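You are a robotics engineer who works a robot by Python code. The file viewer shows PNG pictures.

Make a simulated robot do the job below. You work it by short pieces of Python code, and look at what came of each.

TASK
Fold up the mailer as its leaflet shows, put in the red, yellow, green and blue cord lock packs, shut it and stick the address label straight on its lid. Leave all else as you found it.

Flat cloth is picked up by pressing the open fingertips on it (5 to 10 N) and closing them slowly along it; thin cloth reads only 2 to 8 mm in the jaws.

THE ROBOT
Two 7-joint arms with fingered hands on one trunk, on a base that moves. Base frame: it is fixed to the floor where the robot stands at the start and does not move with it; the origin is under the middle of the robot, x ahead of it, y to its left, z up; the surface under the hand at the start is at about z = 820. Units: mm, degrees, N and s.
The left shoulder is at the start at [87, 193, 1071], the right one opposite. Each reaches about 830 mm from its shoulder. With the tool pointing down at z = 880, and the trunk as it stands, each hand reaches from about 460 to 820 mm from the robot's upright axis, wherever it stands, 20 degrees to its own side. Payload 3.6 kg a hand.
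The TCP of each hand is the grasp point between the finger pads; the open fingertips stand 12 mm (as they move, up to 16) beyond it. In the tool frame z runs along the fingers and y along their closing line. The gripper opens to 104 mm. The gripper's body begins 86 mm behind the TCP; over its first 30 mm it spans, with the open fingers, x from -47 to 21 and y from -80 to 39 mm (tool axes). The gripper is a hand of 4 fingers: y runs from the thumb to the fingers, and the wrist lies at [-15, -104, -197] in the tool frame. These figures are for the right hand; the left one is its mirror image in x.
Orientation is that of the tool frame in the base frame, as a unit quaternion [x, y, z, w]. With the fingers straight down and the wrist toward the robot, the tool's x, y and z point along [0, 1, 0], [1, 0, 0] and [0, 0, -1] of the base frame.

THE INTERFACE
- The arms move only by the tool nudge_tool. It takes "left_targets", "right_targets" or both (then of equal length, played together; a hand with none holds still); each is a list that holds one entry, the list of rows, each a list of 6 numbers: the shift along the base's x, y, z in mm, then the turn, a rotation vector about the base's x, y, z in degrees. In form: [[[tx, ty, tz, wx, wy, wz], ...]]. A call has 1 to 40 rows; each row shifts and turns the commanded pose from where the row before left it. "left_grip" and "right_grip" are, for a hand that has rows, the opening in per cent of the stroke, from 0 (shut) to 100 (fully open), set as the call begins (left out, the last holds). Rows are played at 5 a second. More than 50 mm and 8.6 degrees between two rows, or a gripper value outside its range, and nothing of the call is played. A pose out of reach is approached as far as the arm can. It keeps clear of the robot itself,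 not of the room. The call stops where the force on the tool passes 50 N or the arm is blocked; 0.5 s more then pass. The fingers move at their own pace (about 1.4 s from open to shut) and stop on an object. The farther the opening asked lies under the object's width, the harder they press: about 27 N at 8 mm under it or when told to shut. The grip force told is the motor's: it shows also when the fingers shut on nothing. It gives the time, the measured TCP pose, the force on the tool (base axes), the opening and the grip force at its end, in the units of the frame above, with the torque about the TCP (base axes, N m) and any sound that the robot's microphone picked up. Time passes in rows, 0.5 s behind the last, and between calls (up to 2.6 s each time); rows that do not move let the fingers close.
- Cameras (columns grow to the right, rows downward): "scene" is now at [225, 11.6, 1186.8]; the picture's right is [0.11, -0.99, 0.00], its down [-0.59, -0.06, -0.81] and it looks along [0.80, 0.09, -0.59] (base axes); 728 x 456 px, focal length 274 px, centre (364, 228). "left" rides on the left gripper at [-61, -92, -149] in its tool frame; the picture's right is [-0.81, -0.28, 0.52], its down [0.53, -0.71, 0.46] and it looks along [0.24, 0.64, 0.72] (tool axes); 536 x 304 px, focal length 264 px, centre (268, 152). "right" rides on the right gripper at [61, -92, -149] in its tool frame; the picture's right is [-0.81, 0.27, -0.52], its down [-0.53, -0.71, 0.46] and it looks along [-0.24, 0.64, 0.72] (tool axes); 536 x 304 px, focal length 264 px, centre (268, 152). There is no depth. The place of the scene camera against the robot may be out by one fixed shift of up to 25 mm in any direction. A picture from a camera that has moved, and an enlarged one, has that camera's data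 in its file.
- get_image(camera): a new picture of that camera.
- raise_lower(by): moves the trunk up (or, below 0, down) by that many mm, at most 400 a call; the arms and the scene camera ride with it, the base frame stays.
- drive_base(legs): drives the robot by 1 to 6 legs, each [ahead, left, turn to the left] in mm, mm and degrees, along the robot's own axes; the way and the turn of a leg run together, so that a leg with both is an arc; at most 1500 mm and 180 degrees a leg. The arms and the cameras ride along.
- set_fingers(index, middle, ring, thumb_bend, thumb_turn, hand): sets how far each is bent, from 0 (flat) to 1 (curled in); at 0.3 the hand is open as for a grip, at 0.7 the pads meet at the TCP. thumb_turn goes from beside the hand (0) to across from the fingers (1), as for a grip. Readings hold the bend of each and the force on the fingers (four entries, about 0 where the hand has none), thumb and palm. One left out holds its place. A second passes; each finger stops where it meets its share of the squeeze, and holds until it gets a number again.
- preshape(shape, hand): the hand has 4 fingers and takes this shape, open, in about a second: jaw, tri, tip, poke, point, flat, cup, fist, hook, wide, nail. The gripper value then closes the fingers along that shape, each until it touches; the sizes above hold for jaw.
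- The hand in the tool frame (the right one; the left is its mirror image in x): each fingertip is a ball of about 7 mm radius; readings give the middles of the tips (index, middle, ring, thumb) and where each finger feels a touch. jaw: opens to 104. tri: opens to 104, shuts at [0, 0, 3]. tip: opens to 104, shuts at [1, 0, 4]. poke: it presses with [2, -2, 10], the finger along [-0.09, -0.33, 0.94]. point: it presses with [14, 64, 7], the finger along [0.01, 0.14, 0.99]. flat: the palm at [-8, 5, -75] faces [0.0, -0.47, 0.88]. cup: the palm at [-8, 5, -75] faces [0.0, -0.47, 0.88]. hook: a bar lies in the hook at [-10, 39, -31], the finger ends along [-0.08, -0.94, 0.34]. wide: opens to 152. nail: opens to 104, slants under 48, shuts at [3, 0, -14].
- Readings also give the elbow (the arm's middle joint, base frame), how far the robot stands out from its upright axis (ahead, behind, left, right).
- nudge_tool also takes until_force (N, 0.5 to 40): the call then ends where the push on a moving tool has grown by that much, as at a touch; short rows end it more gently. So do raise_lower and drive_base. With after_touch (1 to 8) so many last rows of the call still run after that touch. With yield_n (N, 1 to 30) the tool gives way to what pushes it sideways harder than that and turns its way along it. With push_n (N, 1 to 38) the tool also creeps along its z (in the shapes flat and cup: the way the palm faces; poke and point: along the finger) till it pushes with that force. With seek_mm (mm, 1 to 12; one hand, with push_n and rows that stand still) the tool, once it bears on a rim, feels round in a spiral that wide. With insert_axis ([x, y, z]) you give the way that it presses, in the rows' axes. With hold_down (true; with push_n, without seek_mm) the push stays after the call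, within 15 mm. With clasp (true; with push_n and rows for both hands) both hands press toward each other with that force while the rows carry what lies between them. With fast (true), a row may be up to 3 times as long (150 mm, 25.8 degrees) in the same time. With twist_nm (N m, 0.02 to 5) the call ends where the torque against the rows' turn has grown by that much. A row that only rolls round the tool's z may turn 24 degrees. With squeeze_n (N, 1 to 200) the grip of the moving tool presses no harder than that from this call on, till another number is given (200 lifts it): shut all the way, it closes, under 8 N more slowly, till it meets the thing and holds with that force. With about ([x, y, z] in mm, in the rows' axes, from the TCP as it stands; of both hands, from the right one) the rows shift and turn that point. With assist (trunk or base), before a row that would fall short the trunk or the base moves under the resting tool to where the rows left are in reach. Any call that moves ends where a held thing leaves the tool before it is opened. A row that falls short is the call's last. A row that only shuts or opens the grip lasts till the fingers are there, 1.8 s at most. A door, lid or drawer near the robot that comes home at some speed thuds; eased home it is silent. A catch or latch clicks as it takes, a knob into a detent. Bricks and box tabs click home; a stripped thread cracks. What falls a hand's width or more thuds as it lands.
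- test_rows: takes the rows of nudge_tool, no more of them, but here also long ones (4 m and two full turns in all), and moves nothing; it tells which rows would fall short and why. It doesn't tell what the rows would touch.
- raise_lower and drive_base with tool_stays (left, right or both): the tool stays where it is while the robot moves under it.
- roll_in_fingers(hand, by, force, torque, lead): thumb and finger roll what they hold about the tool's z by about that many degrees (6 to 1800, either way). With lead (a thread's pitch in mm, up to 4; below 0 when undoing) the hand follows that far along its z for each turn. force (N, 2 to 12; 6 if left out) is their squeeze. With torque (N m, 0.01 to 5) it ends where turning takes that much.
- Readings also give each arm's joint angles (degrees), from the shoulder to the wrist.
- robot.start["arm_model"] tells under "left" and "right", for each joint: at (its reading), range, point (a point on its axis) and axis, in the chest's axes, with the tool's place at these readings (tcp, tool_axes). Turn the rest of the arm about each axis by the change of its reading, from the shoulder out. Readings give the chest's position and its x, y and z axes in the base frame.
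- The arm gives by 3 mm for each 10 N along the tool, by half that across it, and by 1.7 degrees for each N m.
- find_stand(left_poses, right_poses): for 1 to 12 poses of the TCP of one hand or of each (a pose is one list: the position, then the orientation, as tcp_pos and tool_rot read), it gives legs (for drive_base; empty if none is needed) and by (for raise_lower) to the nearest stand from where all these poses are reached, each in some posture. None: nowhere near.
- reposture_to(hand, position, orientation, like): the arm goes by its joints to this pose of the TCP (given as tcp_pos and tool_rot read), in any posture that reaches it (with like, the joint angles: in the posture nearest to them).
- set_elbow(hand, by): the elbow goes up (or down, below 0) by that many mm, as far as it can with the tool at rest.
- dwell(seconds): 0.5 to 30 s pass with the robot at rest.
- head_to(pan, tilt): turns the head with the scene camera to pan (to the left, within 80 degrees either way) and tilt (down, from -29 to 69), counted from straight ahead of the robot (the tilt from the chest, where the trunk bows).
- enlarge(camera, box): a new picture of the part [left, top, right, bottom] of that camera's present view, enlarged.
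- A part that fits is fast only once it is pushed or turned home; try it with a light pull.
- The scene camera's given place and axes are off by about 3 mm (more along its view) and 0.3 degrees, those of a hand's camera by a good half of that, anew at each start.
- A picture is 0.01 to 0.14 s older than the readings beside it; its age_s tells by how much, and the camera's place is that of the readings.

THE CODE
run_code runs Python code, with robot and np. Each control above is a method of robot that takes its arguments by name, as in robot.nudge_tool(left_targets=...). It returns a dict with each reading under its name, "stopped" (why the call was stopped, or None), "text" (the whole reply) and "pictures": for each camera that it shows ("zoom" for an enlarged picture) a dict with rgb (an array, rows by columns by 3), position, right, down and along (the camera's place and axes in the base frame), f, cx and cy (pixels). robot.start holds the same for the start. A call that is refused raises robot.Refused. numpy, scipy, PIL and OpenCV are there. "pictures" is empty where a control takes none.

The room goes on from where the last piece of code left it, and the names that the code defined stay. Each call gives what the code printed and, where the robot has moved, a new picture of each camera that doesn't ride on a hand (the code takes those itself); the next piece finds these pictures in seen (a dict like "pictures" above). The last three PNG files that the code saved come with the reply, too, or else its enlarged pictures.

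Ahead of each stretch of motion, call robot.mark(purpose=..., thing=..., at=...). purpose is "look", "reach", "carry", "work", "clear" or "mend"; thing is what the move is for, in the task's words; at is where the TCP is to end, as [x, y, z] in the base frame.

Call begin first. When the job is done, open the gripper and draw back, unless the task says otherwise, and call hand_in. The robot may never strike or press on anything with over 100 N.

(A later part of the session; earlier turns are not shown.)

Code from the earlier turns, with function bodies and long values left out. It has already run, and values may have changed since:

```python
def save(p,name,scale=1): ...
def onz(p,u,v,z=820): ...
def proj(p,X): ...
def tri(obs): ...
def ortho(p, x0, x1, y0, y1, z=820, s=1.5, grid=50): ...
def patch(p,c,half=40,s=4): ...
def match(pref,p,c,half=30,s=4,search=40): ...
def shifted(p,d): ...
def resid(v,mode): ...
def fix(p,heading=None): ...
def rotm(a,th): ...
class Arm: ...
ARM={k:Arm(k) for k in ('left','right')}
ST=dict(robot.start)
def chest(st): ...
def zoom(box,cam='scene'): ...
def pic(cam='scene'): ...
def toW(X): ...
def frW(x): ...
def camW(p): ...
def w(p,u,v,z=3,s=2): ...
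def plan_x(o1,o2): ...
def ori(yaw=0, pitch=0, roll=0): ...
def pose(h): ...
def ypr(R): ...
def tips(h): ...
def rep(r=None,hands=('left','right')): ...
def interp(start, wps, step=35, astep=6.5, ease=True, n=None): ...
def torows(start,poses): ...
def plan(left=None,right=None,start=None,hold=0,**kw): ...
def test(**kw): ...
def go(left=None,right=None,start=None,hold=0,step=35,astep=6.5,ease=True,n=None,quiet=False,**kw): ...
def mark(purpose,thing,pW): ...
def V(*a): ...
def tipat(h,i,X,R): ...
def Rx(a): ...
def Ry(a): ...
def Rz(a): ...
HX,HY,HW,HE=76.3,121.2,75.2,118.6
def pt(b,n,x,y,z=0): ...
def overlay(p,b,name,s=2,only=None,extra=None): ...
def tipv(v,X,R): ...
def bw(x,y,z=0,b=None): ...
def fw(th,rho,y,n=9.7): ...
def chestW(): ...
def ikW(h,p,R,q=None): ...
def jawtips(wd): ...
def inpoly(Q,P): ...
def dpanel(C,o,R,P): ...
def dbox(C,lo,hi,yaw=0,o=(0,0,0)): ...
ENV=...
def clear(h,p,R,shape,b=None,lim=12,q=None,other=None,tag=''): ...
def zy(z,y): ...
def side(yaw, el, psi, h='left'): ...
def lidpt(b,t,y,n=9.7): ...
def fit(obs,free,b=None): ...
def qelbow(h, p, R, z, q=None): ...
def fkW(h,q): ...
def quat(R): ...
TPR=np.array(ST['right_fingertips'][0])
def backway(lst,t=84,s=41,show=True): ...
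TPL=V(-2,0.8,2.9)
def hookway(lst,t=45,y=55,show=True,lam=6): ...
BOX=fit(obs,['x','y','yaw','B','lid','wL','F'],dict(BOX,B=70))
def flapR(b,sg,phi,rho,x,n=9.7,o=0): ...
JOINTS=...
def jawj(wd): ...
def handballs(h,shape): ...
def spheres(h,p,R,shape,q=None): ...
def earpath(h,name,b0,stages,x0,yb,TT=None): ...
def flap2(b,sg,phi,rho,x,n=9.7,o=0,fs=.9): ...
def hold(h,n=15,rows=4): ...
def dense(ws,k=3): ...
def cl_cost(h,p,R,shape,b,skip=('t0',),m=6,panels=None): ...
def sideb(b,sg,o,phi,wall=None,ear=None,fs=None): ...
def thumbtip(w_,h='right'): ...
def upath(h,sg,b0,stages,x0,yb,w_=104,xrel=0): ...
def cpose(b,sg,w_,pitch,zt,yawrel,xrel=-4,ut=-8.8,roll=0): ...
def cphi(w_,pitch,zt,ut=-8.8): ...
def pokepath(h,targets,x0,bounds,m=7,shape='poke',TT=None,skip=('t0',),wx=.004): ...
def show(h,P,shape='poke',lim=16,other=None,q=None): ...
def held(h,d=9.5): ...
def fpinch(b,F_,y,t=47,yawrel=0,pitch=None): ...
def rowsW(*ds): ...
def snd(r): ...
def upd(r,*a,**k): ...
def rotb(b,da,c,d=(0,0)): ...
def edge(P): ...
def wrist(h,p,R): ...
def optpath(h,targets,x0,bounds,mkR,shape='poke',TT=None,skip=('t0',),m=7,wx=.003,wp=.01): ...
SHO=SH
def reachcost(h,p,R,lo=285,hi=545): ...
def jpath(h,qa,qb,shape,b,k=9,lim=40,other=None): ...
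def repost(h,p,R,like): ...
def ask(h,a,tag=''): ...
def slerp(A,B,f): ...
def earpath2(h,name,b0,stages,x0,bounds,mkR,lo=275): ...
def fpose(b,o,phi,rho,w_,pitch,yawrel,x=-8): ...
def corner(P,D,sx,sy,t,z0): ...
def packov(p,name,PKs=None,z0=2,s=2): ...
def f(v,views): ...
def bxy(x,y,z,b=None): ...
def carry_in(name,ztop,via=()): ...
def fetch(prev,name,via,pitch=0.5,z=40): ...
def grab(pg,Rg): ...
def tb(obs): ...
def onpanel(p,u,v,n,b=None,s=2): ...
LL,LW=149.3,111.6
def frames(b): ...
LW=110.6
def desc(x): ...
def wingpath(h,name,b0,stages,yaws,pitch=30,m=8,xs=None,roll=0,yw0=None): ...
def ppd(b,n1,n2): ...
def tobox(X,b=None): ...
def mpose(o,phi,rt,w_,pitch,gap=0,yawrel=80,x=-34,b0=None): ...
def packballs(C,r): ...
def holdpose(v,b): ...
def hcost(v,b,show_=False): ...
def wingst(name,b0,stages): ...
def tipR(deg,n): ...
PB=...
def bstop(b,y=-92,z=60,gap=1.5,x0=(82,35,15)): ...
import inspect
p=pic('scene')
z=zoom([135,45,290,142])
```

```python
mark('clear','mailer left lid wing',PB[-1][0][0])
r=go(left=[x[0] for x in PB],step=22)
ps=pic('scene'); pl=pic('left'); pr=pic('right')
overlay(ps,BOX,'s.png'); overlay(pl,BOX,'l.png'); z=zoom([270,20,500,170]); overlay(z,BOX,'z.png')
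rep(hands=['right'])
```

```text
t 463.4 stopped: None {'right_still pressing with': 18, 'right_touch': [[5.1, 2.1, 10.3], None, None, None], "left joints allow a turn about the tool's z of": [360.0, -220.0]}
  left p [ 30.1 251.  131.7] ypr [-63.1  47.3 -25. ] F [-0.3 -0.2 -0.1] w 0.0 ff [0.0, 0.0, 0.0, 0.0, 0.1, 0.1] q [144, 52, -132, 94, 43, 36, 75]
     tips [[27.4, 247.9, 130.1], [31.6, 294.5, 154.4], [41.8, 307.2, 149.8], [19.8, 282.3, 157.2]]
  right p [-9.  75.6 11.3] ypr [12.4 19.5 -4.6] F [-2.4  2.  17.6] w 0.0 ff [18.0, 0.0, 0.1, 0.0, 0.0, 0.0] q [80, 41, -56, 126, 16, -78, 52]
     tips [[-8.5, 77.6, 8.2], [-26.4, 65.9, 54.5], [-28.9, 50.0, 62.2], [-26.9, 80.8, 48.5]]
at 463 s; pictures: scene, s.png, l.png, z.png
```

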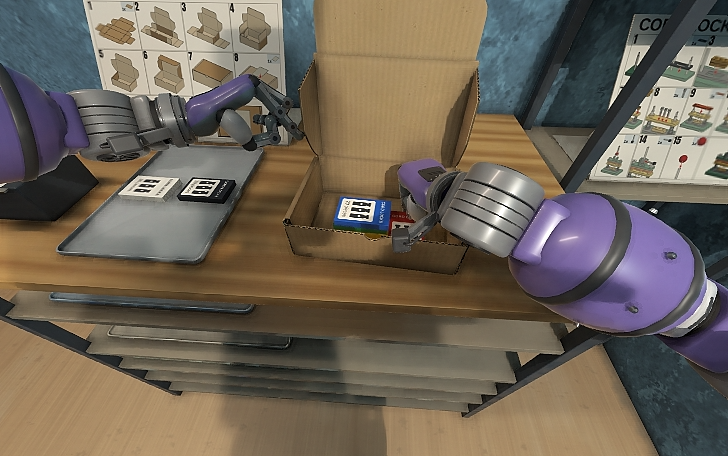

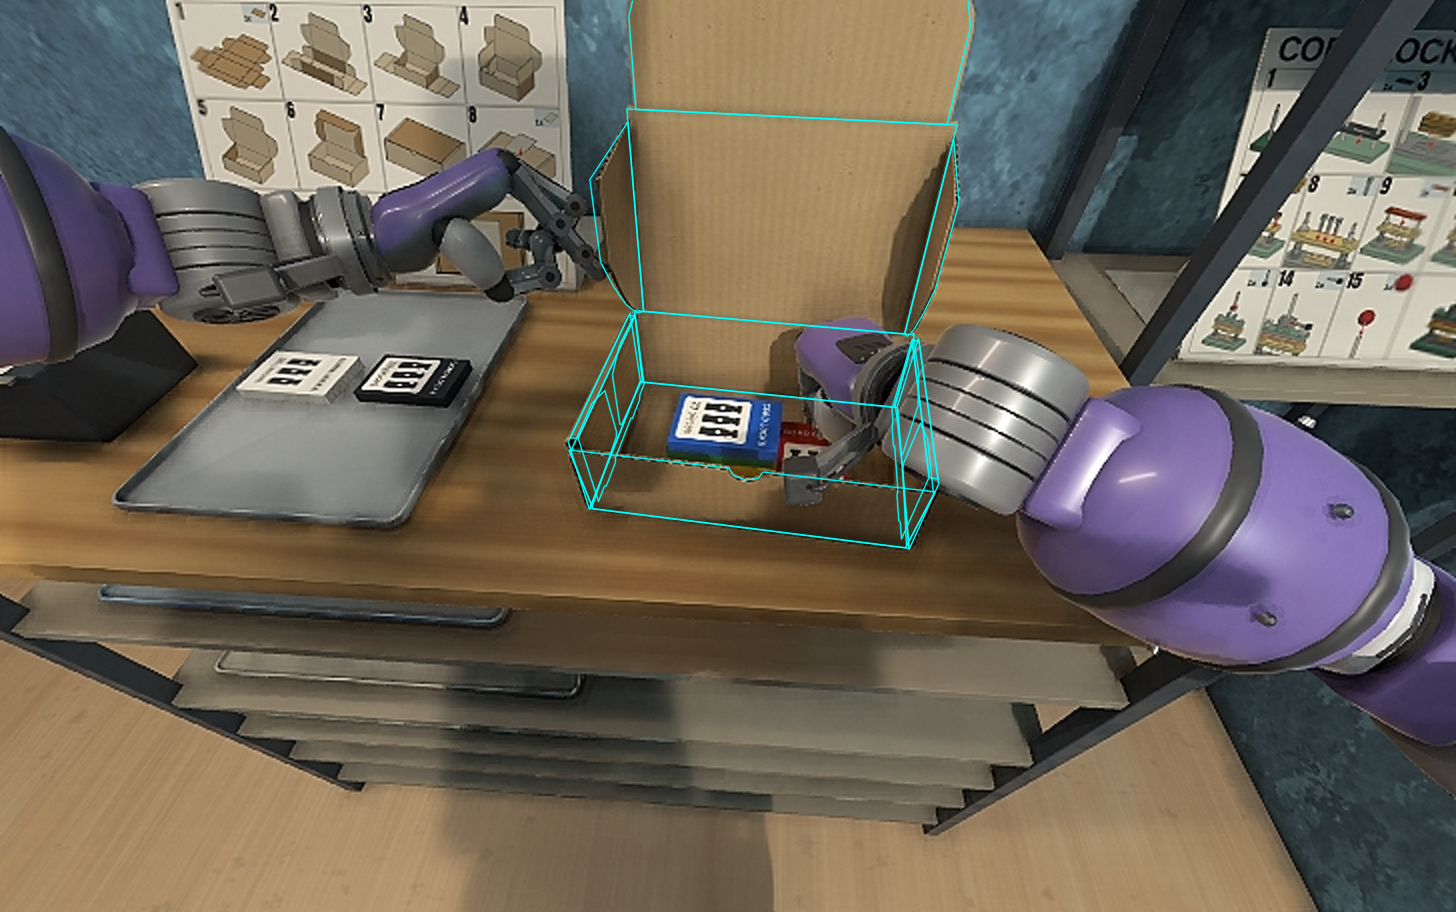

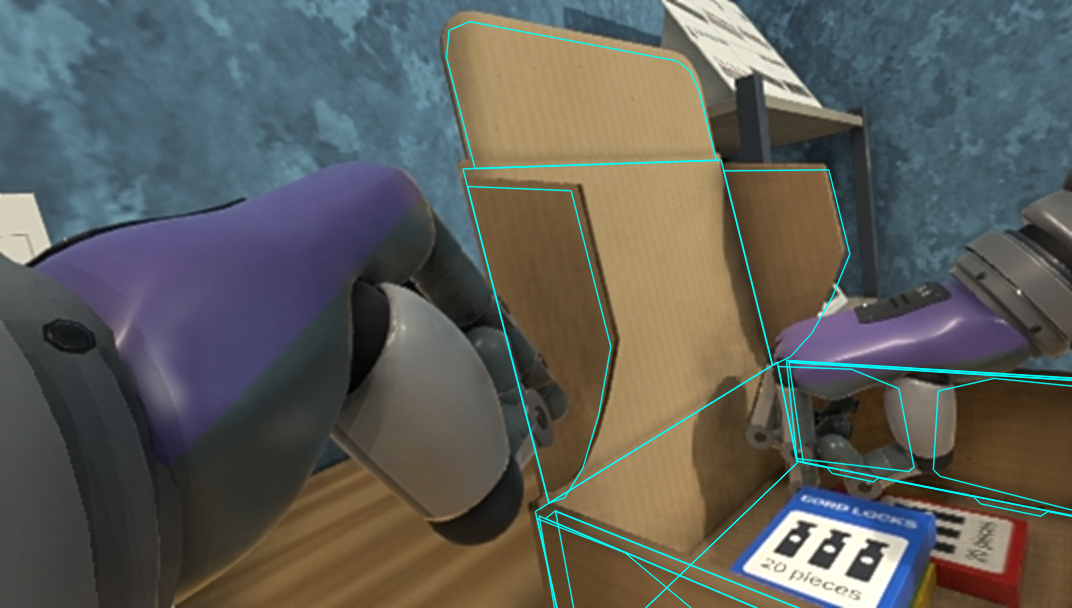

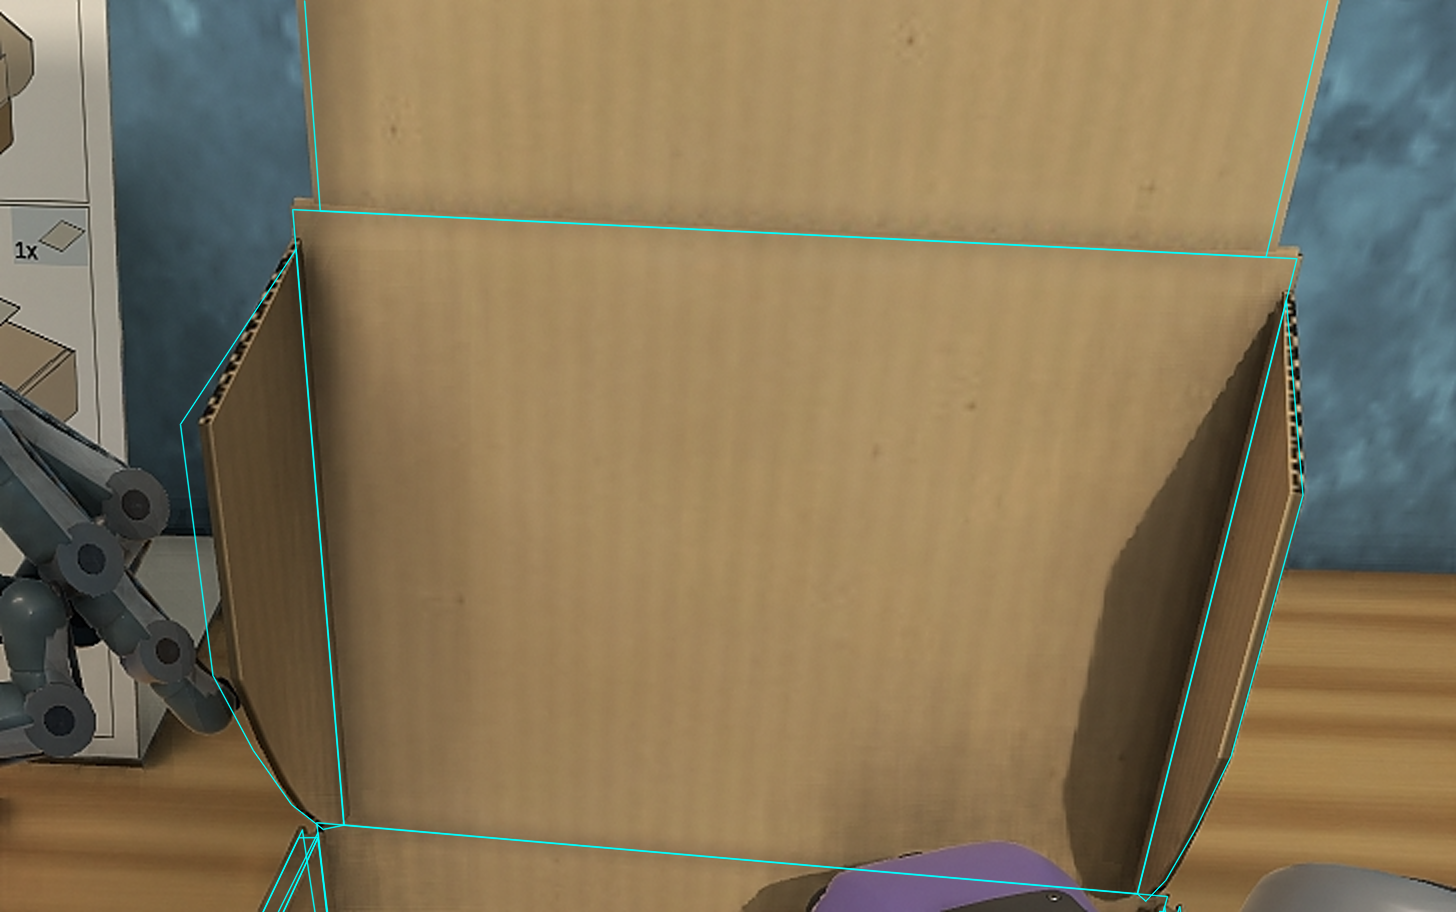

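```python
z2=zoom([270,190,490,290]); save(z2,'z2.png',2)
z3=zoom([0,0,536,304],'left'); 
z4=zoom([200,0,460,150],'left'); save(z4,'z4.png',2)
obs=[(z,295,202,'lid',149.3,110.6),(z,1301,249,'lid',149.3,-110.6),(z,205,422,'wL',119,65.5),(z,1297,492,'wR',119,-65.5),(z,232,682,'wL',66,65.5),(z,1225,757,'wR',66,-65.5),
(pl,459,162,'lid',149.3,110.6),(pl,719,155,'lid',149.3,-110.6),(pl,581,185,'wL',119,65.5),(pl,619,340,'wL',66,65.5),(pl,828,165,'wR',119,-65.5)]
b=fit(obs,['lid','wL','wR','z'])
b=fit(obs,['lid','wL','wR','x','y','yaw'])
print(z4['rgb'].shape,z2['rgb'].shape)
overlay(z2,BOX,'z2o.png')
```

```text
{'lid': -2.8, 'wL': 87.4, 'wR': 92.4, 'z': 3.0} res mm [1.1, 0.5, 1.1, 0.9, 2.3, 1.7, 2.2, 2.7, 0.6, 0.9, 1.7]
{'lid': -3.5, 'wL': 87.7, 'wR': 91.9, 'x': -39.6, 'y': 127.6, 'yaw': -9.6} res mm [1.9, 3.0, 0.2, 0.1, 1.8, 0.7, 3.8, 4.4, 1.3, 0.6, 3.1]
(304, 536, 3) (456, 728, 3)
at 463 s; pictures: z2.png, z4.png, z2o.png
```

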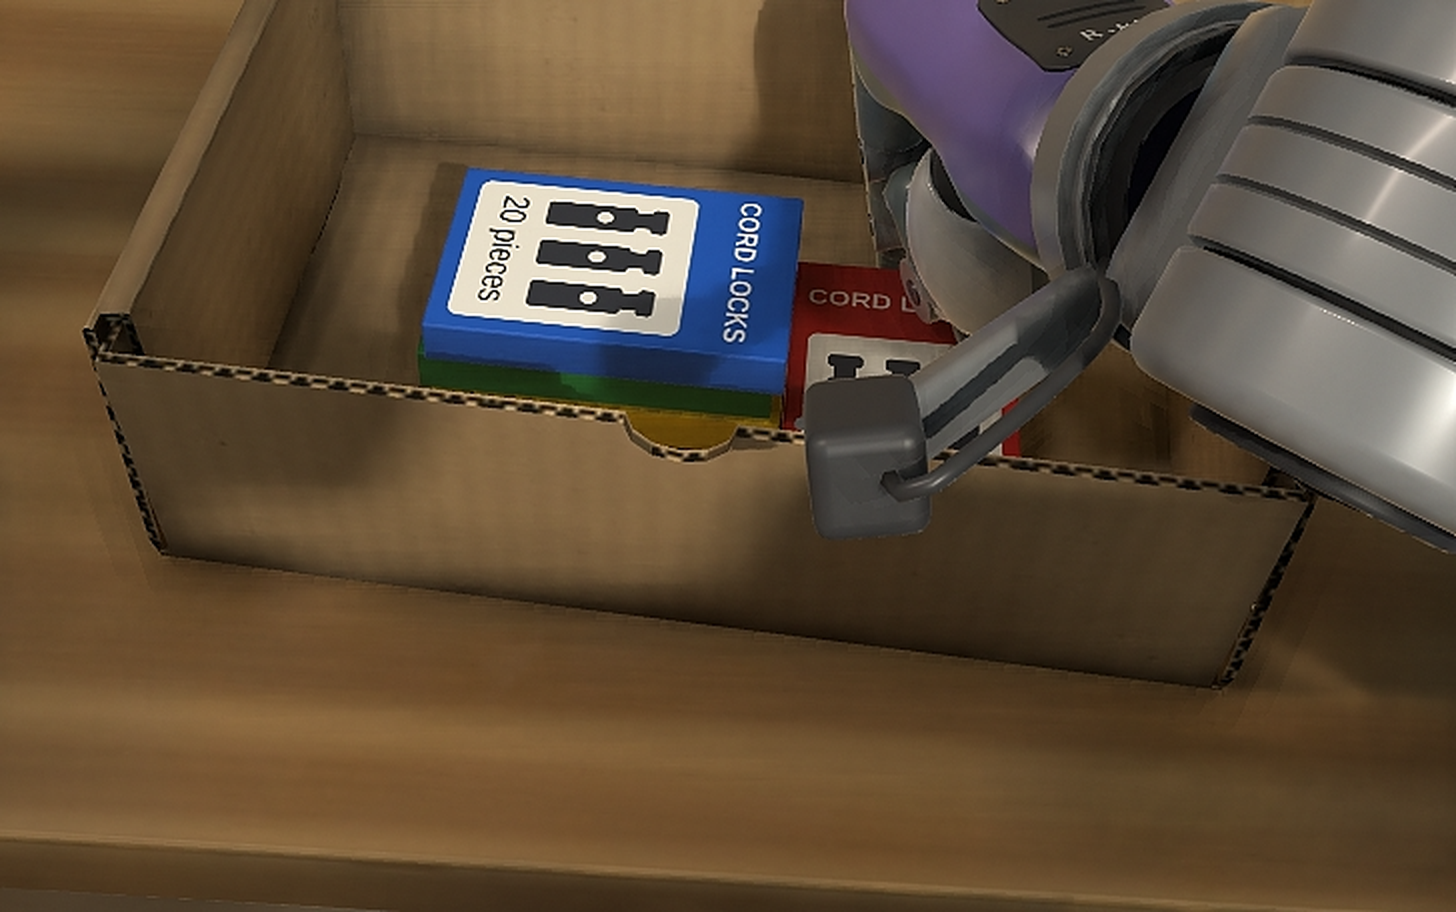

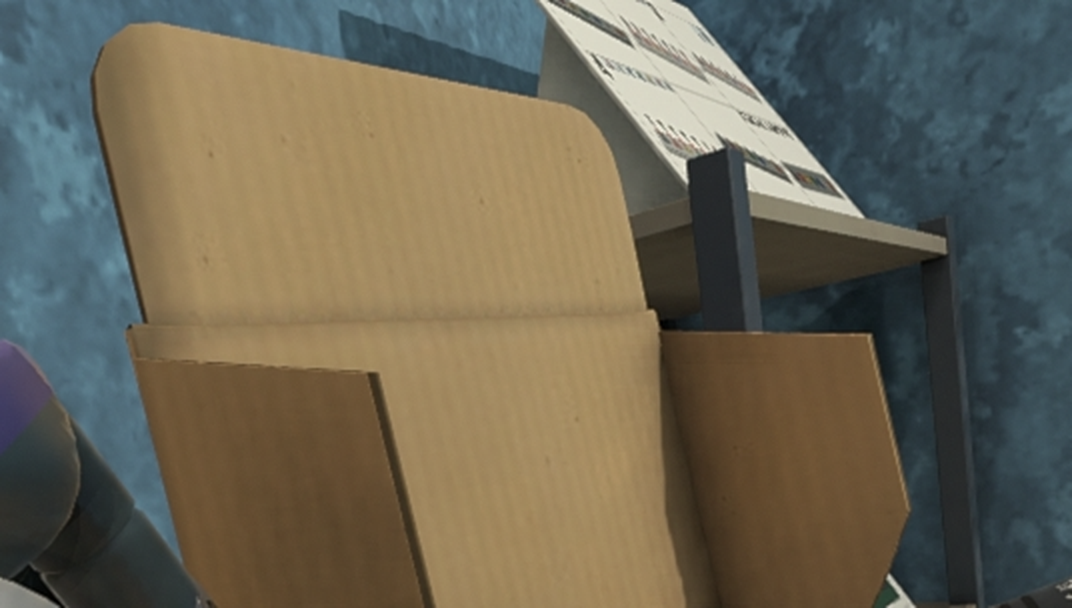

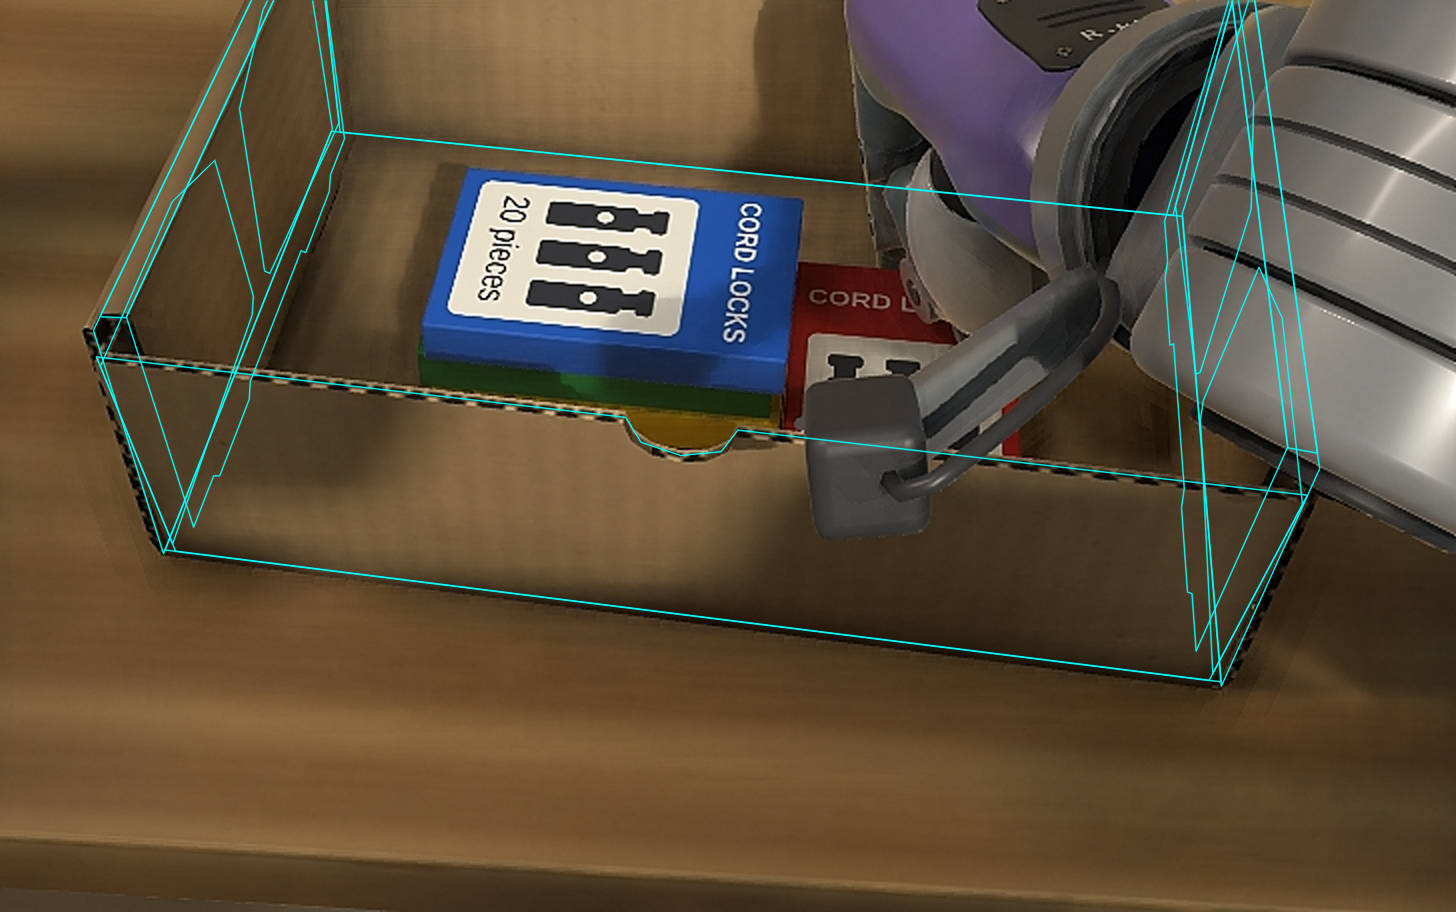

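```python
BOX.update(wL=87.5,wR=92,lid=-3)
for k,v in ST.items():
    if k not in('pictures','text','arm_model'): print(k,':',v if not isinstance(v,dict) else '{..}')
print(JOINTS.keys()); print(TPR,TPL)
```

```text
stopped : None
time_s : 463.4
left_tcp_pos : [491.6, -346.1, 951.7]
left_tool_rot : [0.87, 0.225, -0.135, 0.418]
left_contact_force : [-0.3, -0.2, -0.1]
left_ft_torque : [0.04, -0.05, -0.03]
left_gripper_width : 0.0
left_finger_force : 0.0
left_shape : poke
left_bend : [0.71, 0.93, 0.95, 1.0, 1.0]
left_finger forces : [0.0, 0.0, 0.0, 0.0, 0.1, 0.1]
left_fingertips : [[-2.8, -1.2, 3.2], [9.4, -4.2, -48.0], [24.8, -7.2, -54.4], [-6.3, -3.6, -41.0]]
left_joint angles : [143.9, 51.9, -132.0, 93.7, 43.0, 35.7, 75.2]
left_elbow : [255.6, 32.7, 1117.0]
right_tcp_pos : [425.5, -513.2, 831.3]
right_tool_rot : [0.67, 0.721, 0.096, 0.145]
right_contact_force : [-2.1, 2.4, 17.6]
right_ft_torque : [0.09, -0.08, 0.03]
right_gripper_width : 0.0
right_finger_force : 0.1
right_shape : poke
right_bend : [0.71, 0.93, 0.95, 1.0, 1.0]
right_finger forces : [18.0, 0.0, 0.1, 0.0, 0.0, 0.0]
right_fingertips : [[2.1, -0.1, 3.1], [-9.2, -3.7, -46.5], [-24.8, -7.1, -54.6], [5.9, -2.8, -41.1]]
right_joint angles : [79.9, 40.9, -56.5, 126.1, 15.6, -77.9, 52.2]
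right_elbow : [107.7, -757.8, 906.6]
trunk travel left (down, up) : [-297.0, 239.0]
robot x, y, heading : [-105.0, -334.9, -10.1]
stands out : [636.0, 286.0, 502.0, 452.0]
chest position : [-34.3, -346.7, 1079.6]
chest axes : [[0.8139, -0.1409, -0.5636], [0.1704, 0.9854, -0.0003], [0.5554, -0.0958, 0.8261]]
head pan, tilt : [0.0, 48.0]
left joints allow a turn about the tool's z of : [360.0, -220.0]
right joints allow a turn about the tool's z of : [50.0, -230.0]
left_mean force : [-0.99, 0.88, 0.61]
left_still pressing with : 18
left_touch : [[-4.6, 1.2, 12.0], None, None, None]
right_mean force : [6.01, -0.95, 17.88]
stopped in row 7 (right hand) : the force on the tool changed by as much as was asked; the commanded pose now lies on the row's line, as far along as the tool got
right_touch : [[5.1, 2.1, 10.3], None, None, None]
stopped in row 4 (left hand) : the force on the tool changed by as much as was asked; the commanded pose now lies on the row's line, as far along as the tool got
stopped in row 6 (right hand) : the force on the tool changed by as much as was asked; the commanded pose now lies on the row's line, as far along as the tool got
stopped in row 5 (left hand) : the force on the tool changed by as much as was asked; the commanded pose now lies on the row's line, as far along as the tool got
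right_still pressing with : 18
stopped in row 3 (left hand) : the force on the tool changed by as much as was asked; the commanded pose now lies on the row's line, as far along as the tool got
stopped in row 2 (left hand) : the force on the tool changed by as much as was asked; the commanded pose now lies on the row's line, as far along as the tool got
stopped in row 8 (right hand) : the force on the tool changed by as much as was asked; the commanded pose now lies on the row's line, as far along as the tool got
dict_keys(['poke'])
[1.9 0.5 2.9] [-2.   0.8  2.9]
at 463 s; pictures: none, as the robot has not moved
```

```python
print('blue',[np.round(tobox(w(z2,u,v,37))) for u,v in((423,325),(793,361),(469,169),(803,199))])
def tpose(tau,lid,pitch,y=58,s=43,b0=None,dyaw=0):
    b=dict(b0 or BOX,tuck=tau,lid=lid); X=pt(b,'tuck',s,y,0); R=ori(b['yaw']+dyaw,pitch,0); return (X-R@V(0,0,3),R),b
G0,_=tpose(0,-3,22)
P1=(G0[0]+Rz(BOX['yaw'])@V(0,88,35),ori(-18,26,-3))
p0,R0=pose('left')
A=[(p0+V(5,22,45),slerp(R0,P1[1],.2)),(p0+V(30,25,115),slerp(R0,P1[1],.62)),P1]
oth=spheres('right',*pose('right'),'poke')[:2]
q=None
for p,R in interp(pose('left'),A,n=8): q=clear('left',p,R,'poke',BOX,lim=25,q=q,other=oth)
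q=clear('left',*P1,104,BOX,lim=30,q=q,other=oth)
A2=[(G0[0]+Rz(BOX['yaw'])@V(0,40,10),ori(-12,23,-1)),G0]
for (p,R),wd in zip(interp(P1,A2,n=4),(90,70,50,40)): q=clear('left',p,R,wd,BOX,lim=20,q=q,other=oth)
FOLD=[(0,-3,22),(6,4,32),(18,4,42),(32,3,48),(50,2,55),(70,2,63),(85,2,69),(98,2,74)]
for t,l,pi in FOLD:
    (p,R),b=tpose(t,l,pi); q=clear('left',p,R,3,b,lim=25,q=q,other=oth,tag=str((t,l,pi,'mis',pi-(t+l-5))))
test(left=A+A2+[tpose(*x)[0] for x in FOLD[1:]],step=45,astep=8)
```

```text
blue [array([-29.,  67.,  37.]), array([-27., -20.,  37.]), array([27., 68., 37.]), array([ 28., -17.,  37.])]
 l p [32, 259, 149] q [149, 53, -134, 97, 42, 31, 77]  t0/wL:17 f0/wL:23
 l p [37, 273, 181] q [160, 55, -139, 102, 40, 21, 84]  
 l p [46, 274, 206] q [168, 52, -141, 104, 36, 12, 92]  
 l p [55, 275, 232] q [168, 53, -133, 105, -42, 8, 170] IKERR 4 
 l p [65, 272, 256] q [168, 50, -131, 98, -41, 13, 170] IKERR 27 
 l p [78, 263, 279] q [168, 44, -130, 91, -39, 18, 170] IKERR 49 
 l p [87, 257, 296] q [168, 39, -129, 83, -39, 23, 170] IKERR 65 
 l p [92, 253, 304] q [168, 37, -129, 79, -38, 26, 170] IKERR 72 
 l p [92, 253, 304] q [168, 37, -129, 79, -38, 26, 170] IKERR 72 
 l p [89, 237, 296] q [168, 33, -131, 79, -35, 25, 170] IKERR 81 
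 l p [84, 205, 279] q [168, 25, -136, 76, -28, 23, 170] IKERR 97 
 l p [79, 179, 273] q [168, 20, -139, 74, -22, 22, 170] IKERR 105 t2/tuck:16 t0/tuck:16 f1/tuck:17 t1/tuck:17 f0/tuck:17
 l p [77, 167, 269] q [168, 16, -141, 72, -19, 23, 170] IKERR 109 f1/tuck:12 t2/tuck:12 f0/tuck:12 t1/tuck:13 f2/tuck:13 t0/tuck:13 t3/tuck:16
(0, -3, 22, 'mis', 30) l p [77, 167, 269] q [168, 16, -141, 72, -19, 23, 170] IKERR 109 t2/tuck:-4 f1/tuck:-3 f0/tuck:-3 t1/tuck:-2 f2/tuck:-2 t0/tuck:-2 t3/tuck:0 th/tuck:18
(6, 4, 32, 'mis', 27) l p [49, 171, 271] q [168, 31, -139, 100, -28, -13, 170] IKERR 121 t2/tuck:-4 f1/tuck:-2 t1/tuck:-2 t0/tuck:-2 f0/tuck:-2 f2/tuck:-1 t3/tuck:0 th/tuck:18
(18, 4, 42, 'mis', 25) l p [40, 173, 269] q [168, 28, -119, 120, 34, -65, 109]  t2/tuck:-3 t1/tuck:-2 t0/tuck:-2 f1/tuck:-1 f0/tuck:-1 f2/tuck:0 t3/tuck:0 th/tuck:17
(32, 3, 48, 'mis', 18) l p [34, 174, 265] q [166, 29, -120, 125, 24, -71, 114]  t2/tuck:-3 t1/tuck:-1 t0/tuck:-1 t3/tuck:1 f1/tuck:2 f0/tuck:2 f2/tuck:3 th/tuck:16
(50, 2, 55, 'mis', 8) l p [26, 175, 256] q [163, 28, -123, 129, 13, -80, 120]  t2/tuck:-2 t1/tuck:-1 t0/tuck:-1 t3/tuck:1 f1/tuck:5 f0/tuck:5 f2/tuck:7 th/tuck:13
(70, 2, 63, 'mis', -4) l p [18, 176, 244] q [158, 26, -127, 131, 0, -90, 124]  t1/tuck:-1 t2/tuck:-1 t0/tuck:-1 t3/tuck:1 f1/tuck:9 th/tuck:9 f0/tuck:9 f2/tuck:11
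(85, 2, 69, 'mis', -13) l p [15, 177, 232] q [154, 23, -130, 131, -9, -98, 127]  t1/tuck:-1 t2/tuck:-1 t0/tuck:-1 t3/tuck:1 th/tuck:5 f1/tuck:11 f0/tuck:11 f2/tuck:13
(98, 2, 74, 'mis', -21) l p [15, 177, 222] q [151, 21, -133, 129, -16, -103, 128]  t1/tuck:-2 t0/tuck:-2 t2/tuck:0 t3/tuck:0 th/tuck:1 f1/tuck:12 f0/tuck:12 f2/tuck:15 cam/other:15
left hand would fall short: row 5, 6, 7, 8, 9, 10 (row 5: joint 1, 7 at its end (1 is at the shoulder); short by 26.0 mm and 8.0 degrees; another posture of the arm reaches the last pose; with assist the robot looks for a place from which the rows are in reach)
left fingertips at the last pose, as now bent (base frame): [[466.0, -419.0, 1041.0], [424.0, -392.0, 1052.0], [421.0, -374.0, 1052.0], [425.0, -408.0, 1052.0]]
at 463 s; pictures: scene
```

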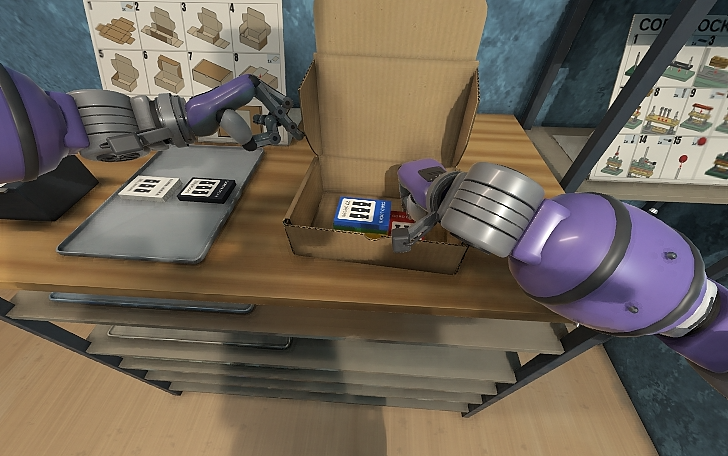

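```python
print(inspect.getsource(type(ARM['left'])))
print([j['range'] for j in robot.start['arm_model']['left']['joints']] if 'joints' in robot.start['arm_model']['left'] else robot.start['arm_model']['left'])
print('head',camW(ps)['position'])
```

```text
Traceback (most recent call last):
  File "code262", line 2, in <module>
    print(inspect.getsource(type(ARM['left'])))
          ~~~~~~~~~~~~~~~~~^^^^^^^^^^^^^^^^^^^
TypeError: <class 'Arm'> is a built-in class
at 463 s; pictures: none, as the robot has not moved
```

```python
Am=ARM['left']; print(Am.__dict__.keys())
for k,v in Am.__dict__.items(): print(k,np.round(v,1).tolist() if isinstance(v,np.ndarray) else v)
print('head',camW(ps)['position'])
```

```text
dict_keys(['q0', 'rng', 'P', 'A', 't', 'R'])
q0 [89.9, 64.2, -8.7, 117.9, 72.8, -111.0, 30.9]
rng [[-66.0, 170.0], [-23.0, 147.0], [-147.0, 147.0], [2.0, 144.0], [-164.0, 164.0], [-115.0, 115.0], [-172.0, 172.0]]
P [[20.0, 124.6, 0.0], [20.0, 192.6, 0.0], [60.7, 276.9, -0.1], [159.7, 471.6, 28.6], [165.3, 449.7, 122.6], [149.3, 355.7, 293.6], [201.4, 355.7, 276.0]]
A [[0.0, -1.0, 0.0], [0.0, 0.0, 1.0], [-0.4, -0.9, 0.0], [0.9, -0.4, -0.2], [0.1, 0.5, -0.9], [-0.2, -0.9, -0.5], [-0.9, 0.0, 0.3]]
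t [346.7, 340.7, 189.4]
R [[0.0, 0.8, 0.6], [1.0, 0.0, -0.0], [-0.0, 0.6, -0.8]]
head [-350.9  155.8  343.6]
at 463 s; pictures: none, as the robot has not moved
```

```python
rng=np.random.default_rng(0)
def sols(h,p,R,n=60):
    A_=ARM[h]; out=[]
    for i in range(n):
        q,e,Ps,As=ikW(h,p,R,rng.uniform(A_.rng[:,0]+10,A_.rng[:,1]-10))
        if e<1: out.append((q,Ps[3],np.minimum(q-A_.rng[:,0],A_.rng[:,1]-q).min()))
    return sorted(out,key=lambda x:x[1][2])
for nm,P in (('now',pose('left')),('P1',P1),('G0',G0),('end',tpose(*FOLD[-1])[0])):
    print(nm); S=sols('left',*P); last=None
    for q,E,m in S:
        if m>6 and q[1]<100 and (last is None or np.abs(q-last).max()>12): print('  ',np.round(q).astype(int).tolist(),np.round(E).astype(int).tolist(),round(m)); last=q
```

```text
now
   [71, 4, 16, 94, 74, -89, -25] [-262, 385, 15] 26
   [73, -2, 22, 94, -112, 96, 153] [-254, 355, 21] 19
   [69, 19, 0, 94, 89, -72, -22] [-279, 462, 22] 42
   [76, -8, 29, 94, 62, -102, -30] [-246, 328, 31] 13
   [78, -12, 34, 94, -123, 106, 147] [-240, 307, 43] 9
   [70, 32, -14, 94, 101, -59, -24] [-287, 517, 48] 50
   [75, 42, -28, 94, 114, -48, -28] [-290, 557, 83] 50
   [77, 45, -33, 94, -61, 45, 150] [-291, 567, 96] 22
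   [80, 48, -38, 94, 124, -42, -33] [-290, 576, 109] 40
   [81, 48, -40, 94, -55, 41, 146] [-290, 579, 114] 26
   [84, 51, -45, 94, 131, -38, -37] [-290, 586, 126] 33
   [94, 55, -61, 94, -34, 33, 132] [-287, 600, 161] 40
   [110, 58, -83, 94, -10, 29, 115] [-282, 607, 204] 50
   [121, 58, -98, 94, 6, 29, 102] [-277, 607, 232] 49
   [129, 57, -109, 94, 18, 30, 93] [-273, 604, 253] 38
   [138, 55, -122, 94, -147, -32, -98] [-268, 598, 279] 17
P1
   [103, 2, -7, 98, 20, -102, 6] [-168, 366, 164] 13
   [108, 19, -25, 98, 38, -93, 23] [-175, 449, 191] 22
   [117, 32, -43, 98, -130, 82, -146] [-191, 503, 235] 26
   [117, 32, -43, 98, 50, -82, 34] [-191, 503, 236] 33
   [132, 40, -66, 98, 61, -68, 43] [-217, 539, 295] 38
   [135, 41, -70, 98, -118, 66, -135] [-222, 542, 306] 35
   [155, 43, -97, 98, 71, -52, 52] [-251, 549, 370] 15
   [161, 42, -105, 98, -106, 47, -126] [-261, 546, 390] 9
G0
   [115, 14, -46, 97, -149, 97, -137] [-162, 412, 220] 15
   [119, 18, -52, 97, 36, -94, 48] [-164, 429, 240] 21
   [128, 23, -64, 97, -135, 87, -124] [-172, 453, 281] 28
   [147, 27, -90, 97, -122, 72, -112] [-200, 472, 363] 23
   [155, 26, -100, 97, 63, -65, 72] [-214, 470, 393] 15
end
   [49, -6, -25, 129, -27, -37, 16] [-367, 312, -44] 15
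   [53, 1, -29, 129, -33, -41, 29] [-346, 352, -39] 15
   [62, 15, -40, 129, -40, -52, 49] [-306, 420, -12] 15
   [74, 26, -53, 129, -41, -63, 64] [-268, 471, 36] 15
   [78, 28, -57, 129, 139, 66, -113] [-258, 482, 52] 15
   [80, 29, -59, 129, -41, -67, 69] [-254, 487, 60] 15
   [103, 36, -83, 129, 143, 81, -94] [-215, 515, 152] 15
   [110, 36, -91, 129, -36, -85, 92] [-207, 517, 182] 15
   [114, 36, -95, 129, 146, 87, -85] [-203, 516, 198] 15
   [132, 32, -114, 129, 152, 95, -71] [-190, 500, 275] 12
   [139, 29, -121, 129, -24, -99, 115] [-189, 485, 308] 15
at 463 s; pictures: none, as the robot has not moved
```

```python
def fkW(h,q):
    c,Rc=chestW(); t,Rt,Ps,As=ARM[h].fk(np.array(q,float)); return c+Rc@t,Rc@Rt
def jpath(h,q0,q1,shape,b,n=10,lim=40,other=None):
    for f in np.linspace(0,1,n):
        q=np.array(q0)*(1-f)+np.array(q1)*f; p,R=fkW(h,q); clear(h,p,R,shape,b,lim=lim,q=q,other=other,tag='%.2f '%f+str(np.round(ypr(R))))
qn=np.array(ST['left_joint angles'])
for seed in ([117,32,-43,98,50,-82,34],[132,40,-66,98,61,-68,43]):
    q1=ikW('left',*P1,seed)[0]; print(np.round(q1)); jpath('left',qn,q1,'poke',BOX,other=oth)
```

```text
[117.  32. -43.  98.  50. -82.  34.]
0.00 [-63.  47. -25.] l p [30, 253, 131] q [144, 52, -132, 94, 43, 36, 75]  t0/wL:10 f0/wL:17 f1/wL:31 th/wL:34 t3/wL:38
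0.11 [-57.  46. -19.] l p [63, 225, 152] q [141, 50, -122, 94, 44, 23, 71]  t0/wL:-7 f0/wL:-5 t0/lid:2 f0/lid:6 f1/wL:10 th/wL:10 f1/lid:12 t3/wL:14 t1/wL:22 t1/lid:27 f2/wL:28 f2/lid:30 f1/tuck:30 th/lid:31 palm/wL:33 t3/lid:34 f0/tuck:37 t2/wL:39
0.22 [-51.  46. -13.] l p [90, 203, 177] q [138, 47, -112, 95, 45, 10, 66]  th/wL:-9 f0/lid:-7 t3/wL:-5 f0/wL:-2 f0/tuck:-1 th/lid:0 t3/lid:3 t0/lid:5 t1/wL:6 f1/lid:7 t1/lid:7 f1/wL:8 t0/wL:14 f1/tuck:15 t3/tuck:19 t1/tuck:21 palm/tuck:21 f2/lid:22 f2/wL:22 t2/wL:23 t2/lid:25 palm/lid:27 f2/tuck:30 palm/wL:30 t0/tuck:32 th/tuck:36 t2/tuck:36
0.33 [-46.  46.  -9.] l p [110, 188, 204] q [135, 45, -102, 95, 45, -3, 61]  th/lid:-8 th/wL:-8 f0/tuck:-6 t3/tuck:-4 t3/lid:-3 palm/tuck:0 th/tuck:5 t3/wL:5 t1/lid:9 t1/tuck:10 f1/tuck:14 t1/wL:16 f0/lid:17 f1/lid:22 t2/lid:23 t0/lid:23 t0/tuck:24 t2/tuck:26 t2/wL:26 f2/lid:27 f2/tuck:28 f1/wL:29 f0/wL:30 f2/wL:32 t0/wL:35
0.44 [-40.  45.  -6.] l p [123, 181, 231] q [132, 43, -92, 95, 46, -16, 57]  th/tuck:-7 th/lid:4 t3/tuck:5 f0/tuck:7 palm/tuck:8 t1/tuck:10 th/wL:12 t3/lid:19 t2/tuck:21 f1/tuck:24 f2/tuck:30 t3/wL:32 t0/tuck:33 t1/lid:36 t0/lid:39 f0/lid:39
0.56 [-34.  43.  -4.] l p [130, 182, 256] q [129, 41, -82, 96, 47, -29, 52]  th/tuck:-6 t3/tuck:6 t1/tuck:12 f0/tuck:21 t2/tuck:23 f1/tuck:29 th/lid:30 palm/tuck:30 f2/tuck:32 t0/tuck:36 th/wL:38
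0.67 [-29.  41.  -3.] l p [130, 191, 277] q [126, 38, -73, 96, 48, -42, 48]  th/tuck:-7 t3/tuck:4 t1/tuck:24 f0/tuck:28 t0/tuck:32 f1/tuck:33 t2/tuck:36 f2/tuck:39
0.78 [-24.  37.  -3.] l p [123, 206, 293] q [123, 36, -63, 97, 48, -56, 43]  th/tuck:8 t3/tuck:19 t0/tuck:27 f0/tuck:28
0.89 [-21.  32.  -3.] l p [110, 228, 302] q [120, 34, -53, 97, 49, -69, 38]  t0/tuck:24 th/tuck:30 f0/tuck:33 t3/tuck:38
1.00 [-18.  26.  -3.] l p [92, 253, 305] q [117, 32, -43, 98, 50, -82, 34]  
[132.  40. -66.  98.  61. -68.  43.]
0.00 [-63.  47. -25.] l p [30, 253, 131] q [144, 52, -132, 94, 43, 36, 75]  t0/wL:10 f0/wL:17 f1/wL:31 th/wL:34 t3/wL:38
0.11 [-56.  46. -20.] l p [63, 237, 152] q [143, 51, -125, 94, 45, 24, 72]  t0/wL:1 f0/wL:7 t0/lid:9 f0/lid:16 f1/wL:22 th/wL:22 f1/lid:25 t3/wL:26 t1/wL:34
0.22 [-50.  46. -17.] l p [90, 226, 175] q [141, 49, -117, 95, 47, 13, 68]  f0/wL:4 t0/lid:5 f0/lid:5 t0/wL:6 th/wL:13 t3/wL:17 th/lid:20 f0/tuck:20 f1/wL:22 t3/lid:23 f1/lid:24 t1/wL:27 t1/lid:30 f1/tuck:31 t0/tuck:36 t3/tuck:38
0.33 [-44.  45. -14.] l p [110, 220, 199] q [140, 48, -110, 95, 49, 1, 65]  th/wL:8 th/lid:10 t3/wL:11 t3/lid:14 f0/lid:15 f0/tuck:17 t0/lid:19 f0/wL:19 t3/tuck:22 t0/wL:22 th/tuck:23 t0/tuck:24 f1/lid:28 t1/lid:29 palm/tuck:30 f1/wL:30 t1/wL:30 f1/tuck:32 t1/tuck:34
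0.44 [-38.  43. -11.] l p [123, 217, 222] q [139, 47, -103, 95, 51, -11, 61]  th/lid:10 th/wL:13 th/tuck:15 t3/lid:17 t3/tuck:18 f0/tuck:21 t3/wL:22 palm/tuck:30 f0/lid:31 t0/tuck:31 t0/lid:32 t1/tuck:36 f1/tuck:37 t0/wL:37 f0/wL:37
0.56 [-33.  41.  -9.] l p [130, 218, 244] q [137, 46, -95, 96, 53, -22, 57]  th/tuck:15 t3/tuck:18 th/lid:25 f0/tuck:27 th/wL:31 t3/lid:35 t0/tuck:35 t1/tuck:36 f1/tuck:39 palm/tuck:39
0.67 [-28.  38.  -8.] l p [130, 223, 263] q [136, 44, -88, 96, 55, -34, 54]  th/tuck:15 t3/tuck:19 f0/tuck:31 t0/tuck:33
0.78 [-24.  35.  -6.] l p [123, 231, 279] q [135, 43, -81, 97, 57, -45, 50]  th/tuck:22 t3/tuck:28 t0/tuck:31 f0/tuck:31
0.89 [-20.  31.  -5.] l p [110, 241, 293] q [134, 42, -73, 97, 59, -57, 47]  t0/tuck:31 th/tuck:36 f0/tuck:36
1.00 [-18.  26.  -3.] l p [92, 253, 305] q [132, 40, -66, 98, 61, -68, 43]
at 463 s; pictures: none, as the robot has not moved
```

```python
S1=(V(8,303,168),ori(-56,44,-22))
qs=ikW('left',*S1)[0]; print(np.round(qs))
P1=(G0[0]+Rz(BOX['yaw'])@V(-8,108,35),ori(-18,26,-3))
q1=ikW('left',*P1,[128,40,-60,98,58,-70,40])[0]; print(np.round(q1)); jpath('left',qs,q1,'poke',BOX,other=oth,lim=50)
q=clear('left',*P1,104,BOX,lim=60,q=q1,other=oth)
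for (p,R),wd in zip(interp(P1,A2,n=4),(90,70,50,40)): q=clear('left',p,R,wd,BOX,lim=20,q=q,other=oth)
for t,l,pi in FOLD:
    (p,R),b=tpose(t,l,pi); q=clear('left',p,R,3,b,lim=0,q=q,other=oth,tag=str((t,l,pi,'mis',pi-(t+l-5))))
```

```text
[ 160.   62. -141.  104.   35.   29.   82.]
[128.  42. -59.  99.  60. -71.  40.]
0.00 [-56.  44. -22.] l p [8, 303, 168] q [160, 62, -141, 104, 35, 29, 82]  
0.11 [-50.  44. -16.] l p [45, 288, 191] q [157, 60, -132, 103, 38, 18, 77]  t0/wL:47
0.22 [-45.  45. -11.] l p [74, 276, 214] q [153, 57, -123, 103, 41, 6, 73]  t0/wL:42 t0/lid:47 f0/wL:47
0.33 [-39.  45.  -8.] l p [97, 267, 238] q [149, 55, -114, 102, 44, -5, 68]  t0/lid:41 t0/wL:42 t0/tuck:46 f0/tuck:48 f0/lid:49
0.44 [-34.  44.  -6.] l p [112, 260, 259] q [146, 53, -105, 102, 46, -16, 63]  f0/tuck:44 t0/tuck:45
0.56 [-29.  43.  -4.] l p [120, 257, 277] q [142, 51, -96, 101, 49, -27, 59]  t0/tuck:46 f0/tuck:47 th/tuck:48
0.67 [-25.  40.  -3.] l p [121, 257, 291] q [139, 49, -87, 100, 52, -38, 54]  t0/tuck:49 th/tuck:50
0.78 [-21.  37.  -3.] l p [115, 260, 300] q [135, 47, -77, 100, 55, -49, 49]  
0.89 [-19.  32.  -3.] l p [104, 266, 304] q [131, 44, -68, 99, 58, -60, 44]  
1.00 [-18.  26.  -3.] l p [87, 274, 305] q [128, 42, -59, 99, 60, -71, 40]  
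 l p [87, 274, 304] q [128, 42, -59, 99, 60, -71, 40]  
 l p [86, 254, 297] q [128, 39, -61, 99, 57, -74, 44]  
 l p [84, 213, 282] q [130, 32, -65, 99, 51, -79, 52]  
 l p [80, 181, 273] q [131, 27, -67, 98, 48, -83, 56]  t2/tuck:16 t0/tuck:16 f1/tuck:17 t1/tuck:17 f0/tuck:17
 l p [77, 167, 269] q [131, 24, -68, 97, 47, -85, 58]  f1/tuck:12 t2/tuck:12 f0/tuck:12 t1/tuck:13 f2/tuck:13 t0/tuck:13 t3/tuck:16
(0, -3, 22, 'mis', 30) l p [77, 167, 269] q [131, 24, -68, 97, 47, -85, 58]  t2/tuck:-4 f1/tuck:-3 f0/tuck:-3 t1/tuck:-2 f2/tuck:-2 t0/tuck:-2
(6, 4, 32, 'mis', 27) l p [49, 171, 271] q [129, 29, -70, 112, 37, -85, 67]  t2/tuck:-4 f1/tuck:-2 t1/tuck:-2 t0/tuck:-2 f0/tuck:-2 f2/tuck:-1
(18, 4, 42, 'mis', 25) l p [40, 173, 269] q [126, 32, -72, 120, 24, -85, 73]  t2/tuck:-3 t1/tuck:-2 t0/tuck:-2 f1/tuck:-1 f0/tuck:-1 f2/tuck:0
(32, 3, 48, 'mis', 18) l p [34, 174, 265] q [124, 34, -75, 125, 14, -85, 77]  t2/tuck:-3 t1/tuck:-1 t0/tuck:-1
(50, 2, 55, 'mis', 8) l p [26, 175, 256] q [120, 35, -78, 129, 2, -85, 81]  t2/tuck:-2 t1/tuck:-1 t0/tuck:-1
(70, 2, 63, 'mis', -4) l p [18, 176, 244] q [116, 36, -83, 131, -13, -85, 85]  t1/tuck:-1 t2/tuck:-1 t0/tuck:-1
(85, 2, 69, 'mis', -13) l p [15, 177, 232] q [112, 36, -87, 131, -26, -85, 88]  t1/tuck:-1 t2/tuck:-1 t0/tuck:-1
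(98, 2, 74, 'mis', -21) l p [15, 177, 222] q [109, 36, -90, 129, -36, -84, 91]  t1/tuck:-2 t0/tuck:-2 t2/tuck:0
at 463 s; pictures: none, as the robot has not moved
```

```python
mark('reach','mailer tuck flap',G0[0])
r=go(left=[S1],step=35)
r=repost('left',*P1,q1)
r=upd(robot.preshape(shape='jaw',hand='left')); rep(r)
ps=pic('scene'); pl=pic('left'); overlay(pl,BOX,'l.png'); overlay(ps,BOX,'s.png')
```

```text
t 464.8 stopped: None {'right_still pressing with': 18, 'right_touch': [[5.3, 2.3, 9.1], None, None, None], "left joints allow a turn about the tool's z of": [320.0, -30.0]}
  left p [  7.5 304.6 168.4] ypr [-56.   43.9 -22.2] F [-0.3  0.7  0.4] w 0.0 ff [0.0, 0.0, 0.0, 0.0, 0.0, 0.0] q [152, 66, -130, 104, 22, 26, 94]
     tips [[5.2, 301.4, 166.6], [4.4, 346.3, 194.2], [13.3, 360.3, 190.7], [-6.2, 332.8, 195.8]]
t 468.0 stopped: None {'right_still pressing with': 18, 'right_touch': [[1.3, 11.0, 10.2], None, None, None]}
  left p [ 87.4 275.  304. ] ypr [-17.8  26.4  -3. ] F [-0.1  1.1 -0.1] w 0.0 ff [0.0, 0.1, 0.1, 0.0, 0.0, 0.1] q [141, 46, -78, 99, 66, -61, 45]
     tips [[86.8, 272.0, 300.8], [67.0, 293.6, 344.6], [66.5, 310.2, 348.2], [65.6, 277.3, 339.4]]
t 468.9 stopped: None {'right_still pressing with': 18, 'right_touch': [[1.5, 10.7, 9.7], None, None, None]}
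  left p [ 87.4 275.2 303.7] ypr [-17.8  26.4  -3. ] F [0.7 1.2 0.7] w 96.0 ff [0.1, 0.0, 0.0, 0.0, 0.0, 0.0] q [141, 46, -78, 99, 66, -61, 45]
     tips [[131.5, 256.4, 321.9], [140.2, 270.7, 324.0], [139.1, 288.6, 323.6], [38.4, 289.6, 276.7]]
  right p [-7.8 74.2  9.6] ypr [12.2 19.8 -4.7] F [-0.5 -1.4 17.8] w 0.0 ff [18.0, 0.0, 0.1, 0.0, 0.0, 0.0] q [79, 41, -57, 126, 15, -77, 52]
     tips [[1.2, 76.9, 7.5], [-25.4, 64.6, 52.7], [-28.0, 48.6, 60.4], [-26.3, 79.5, 46.2]]
at 469 s; pictures: scene, l.png, s.png
```

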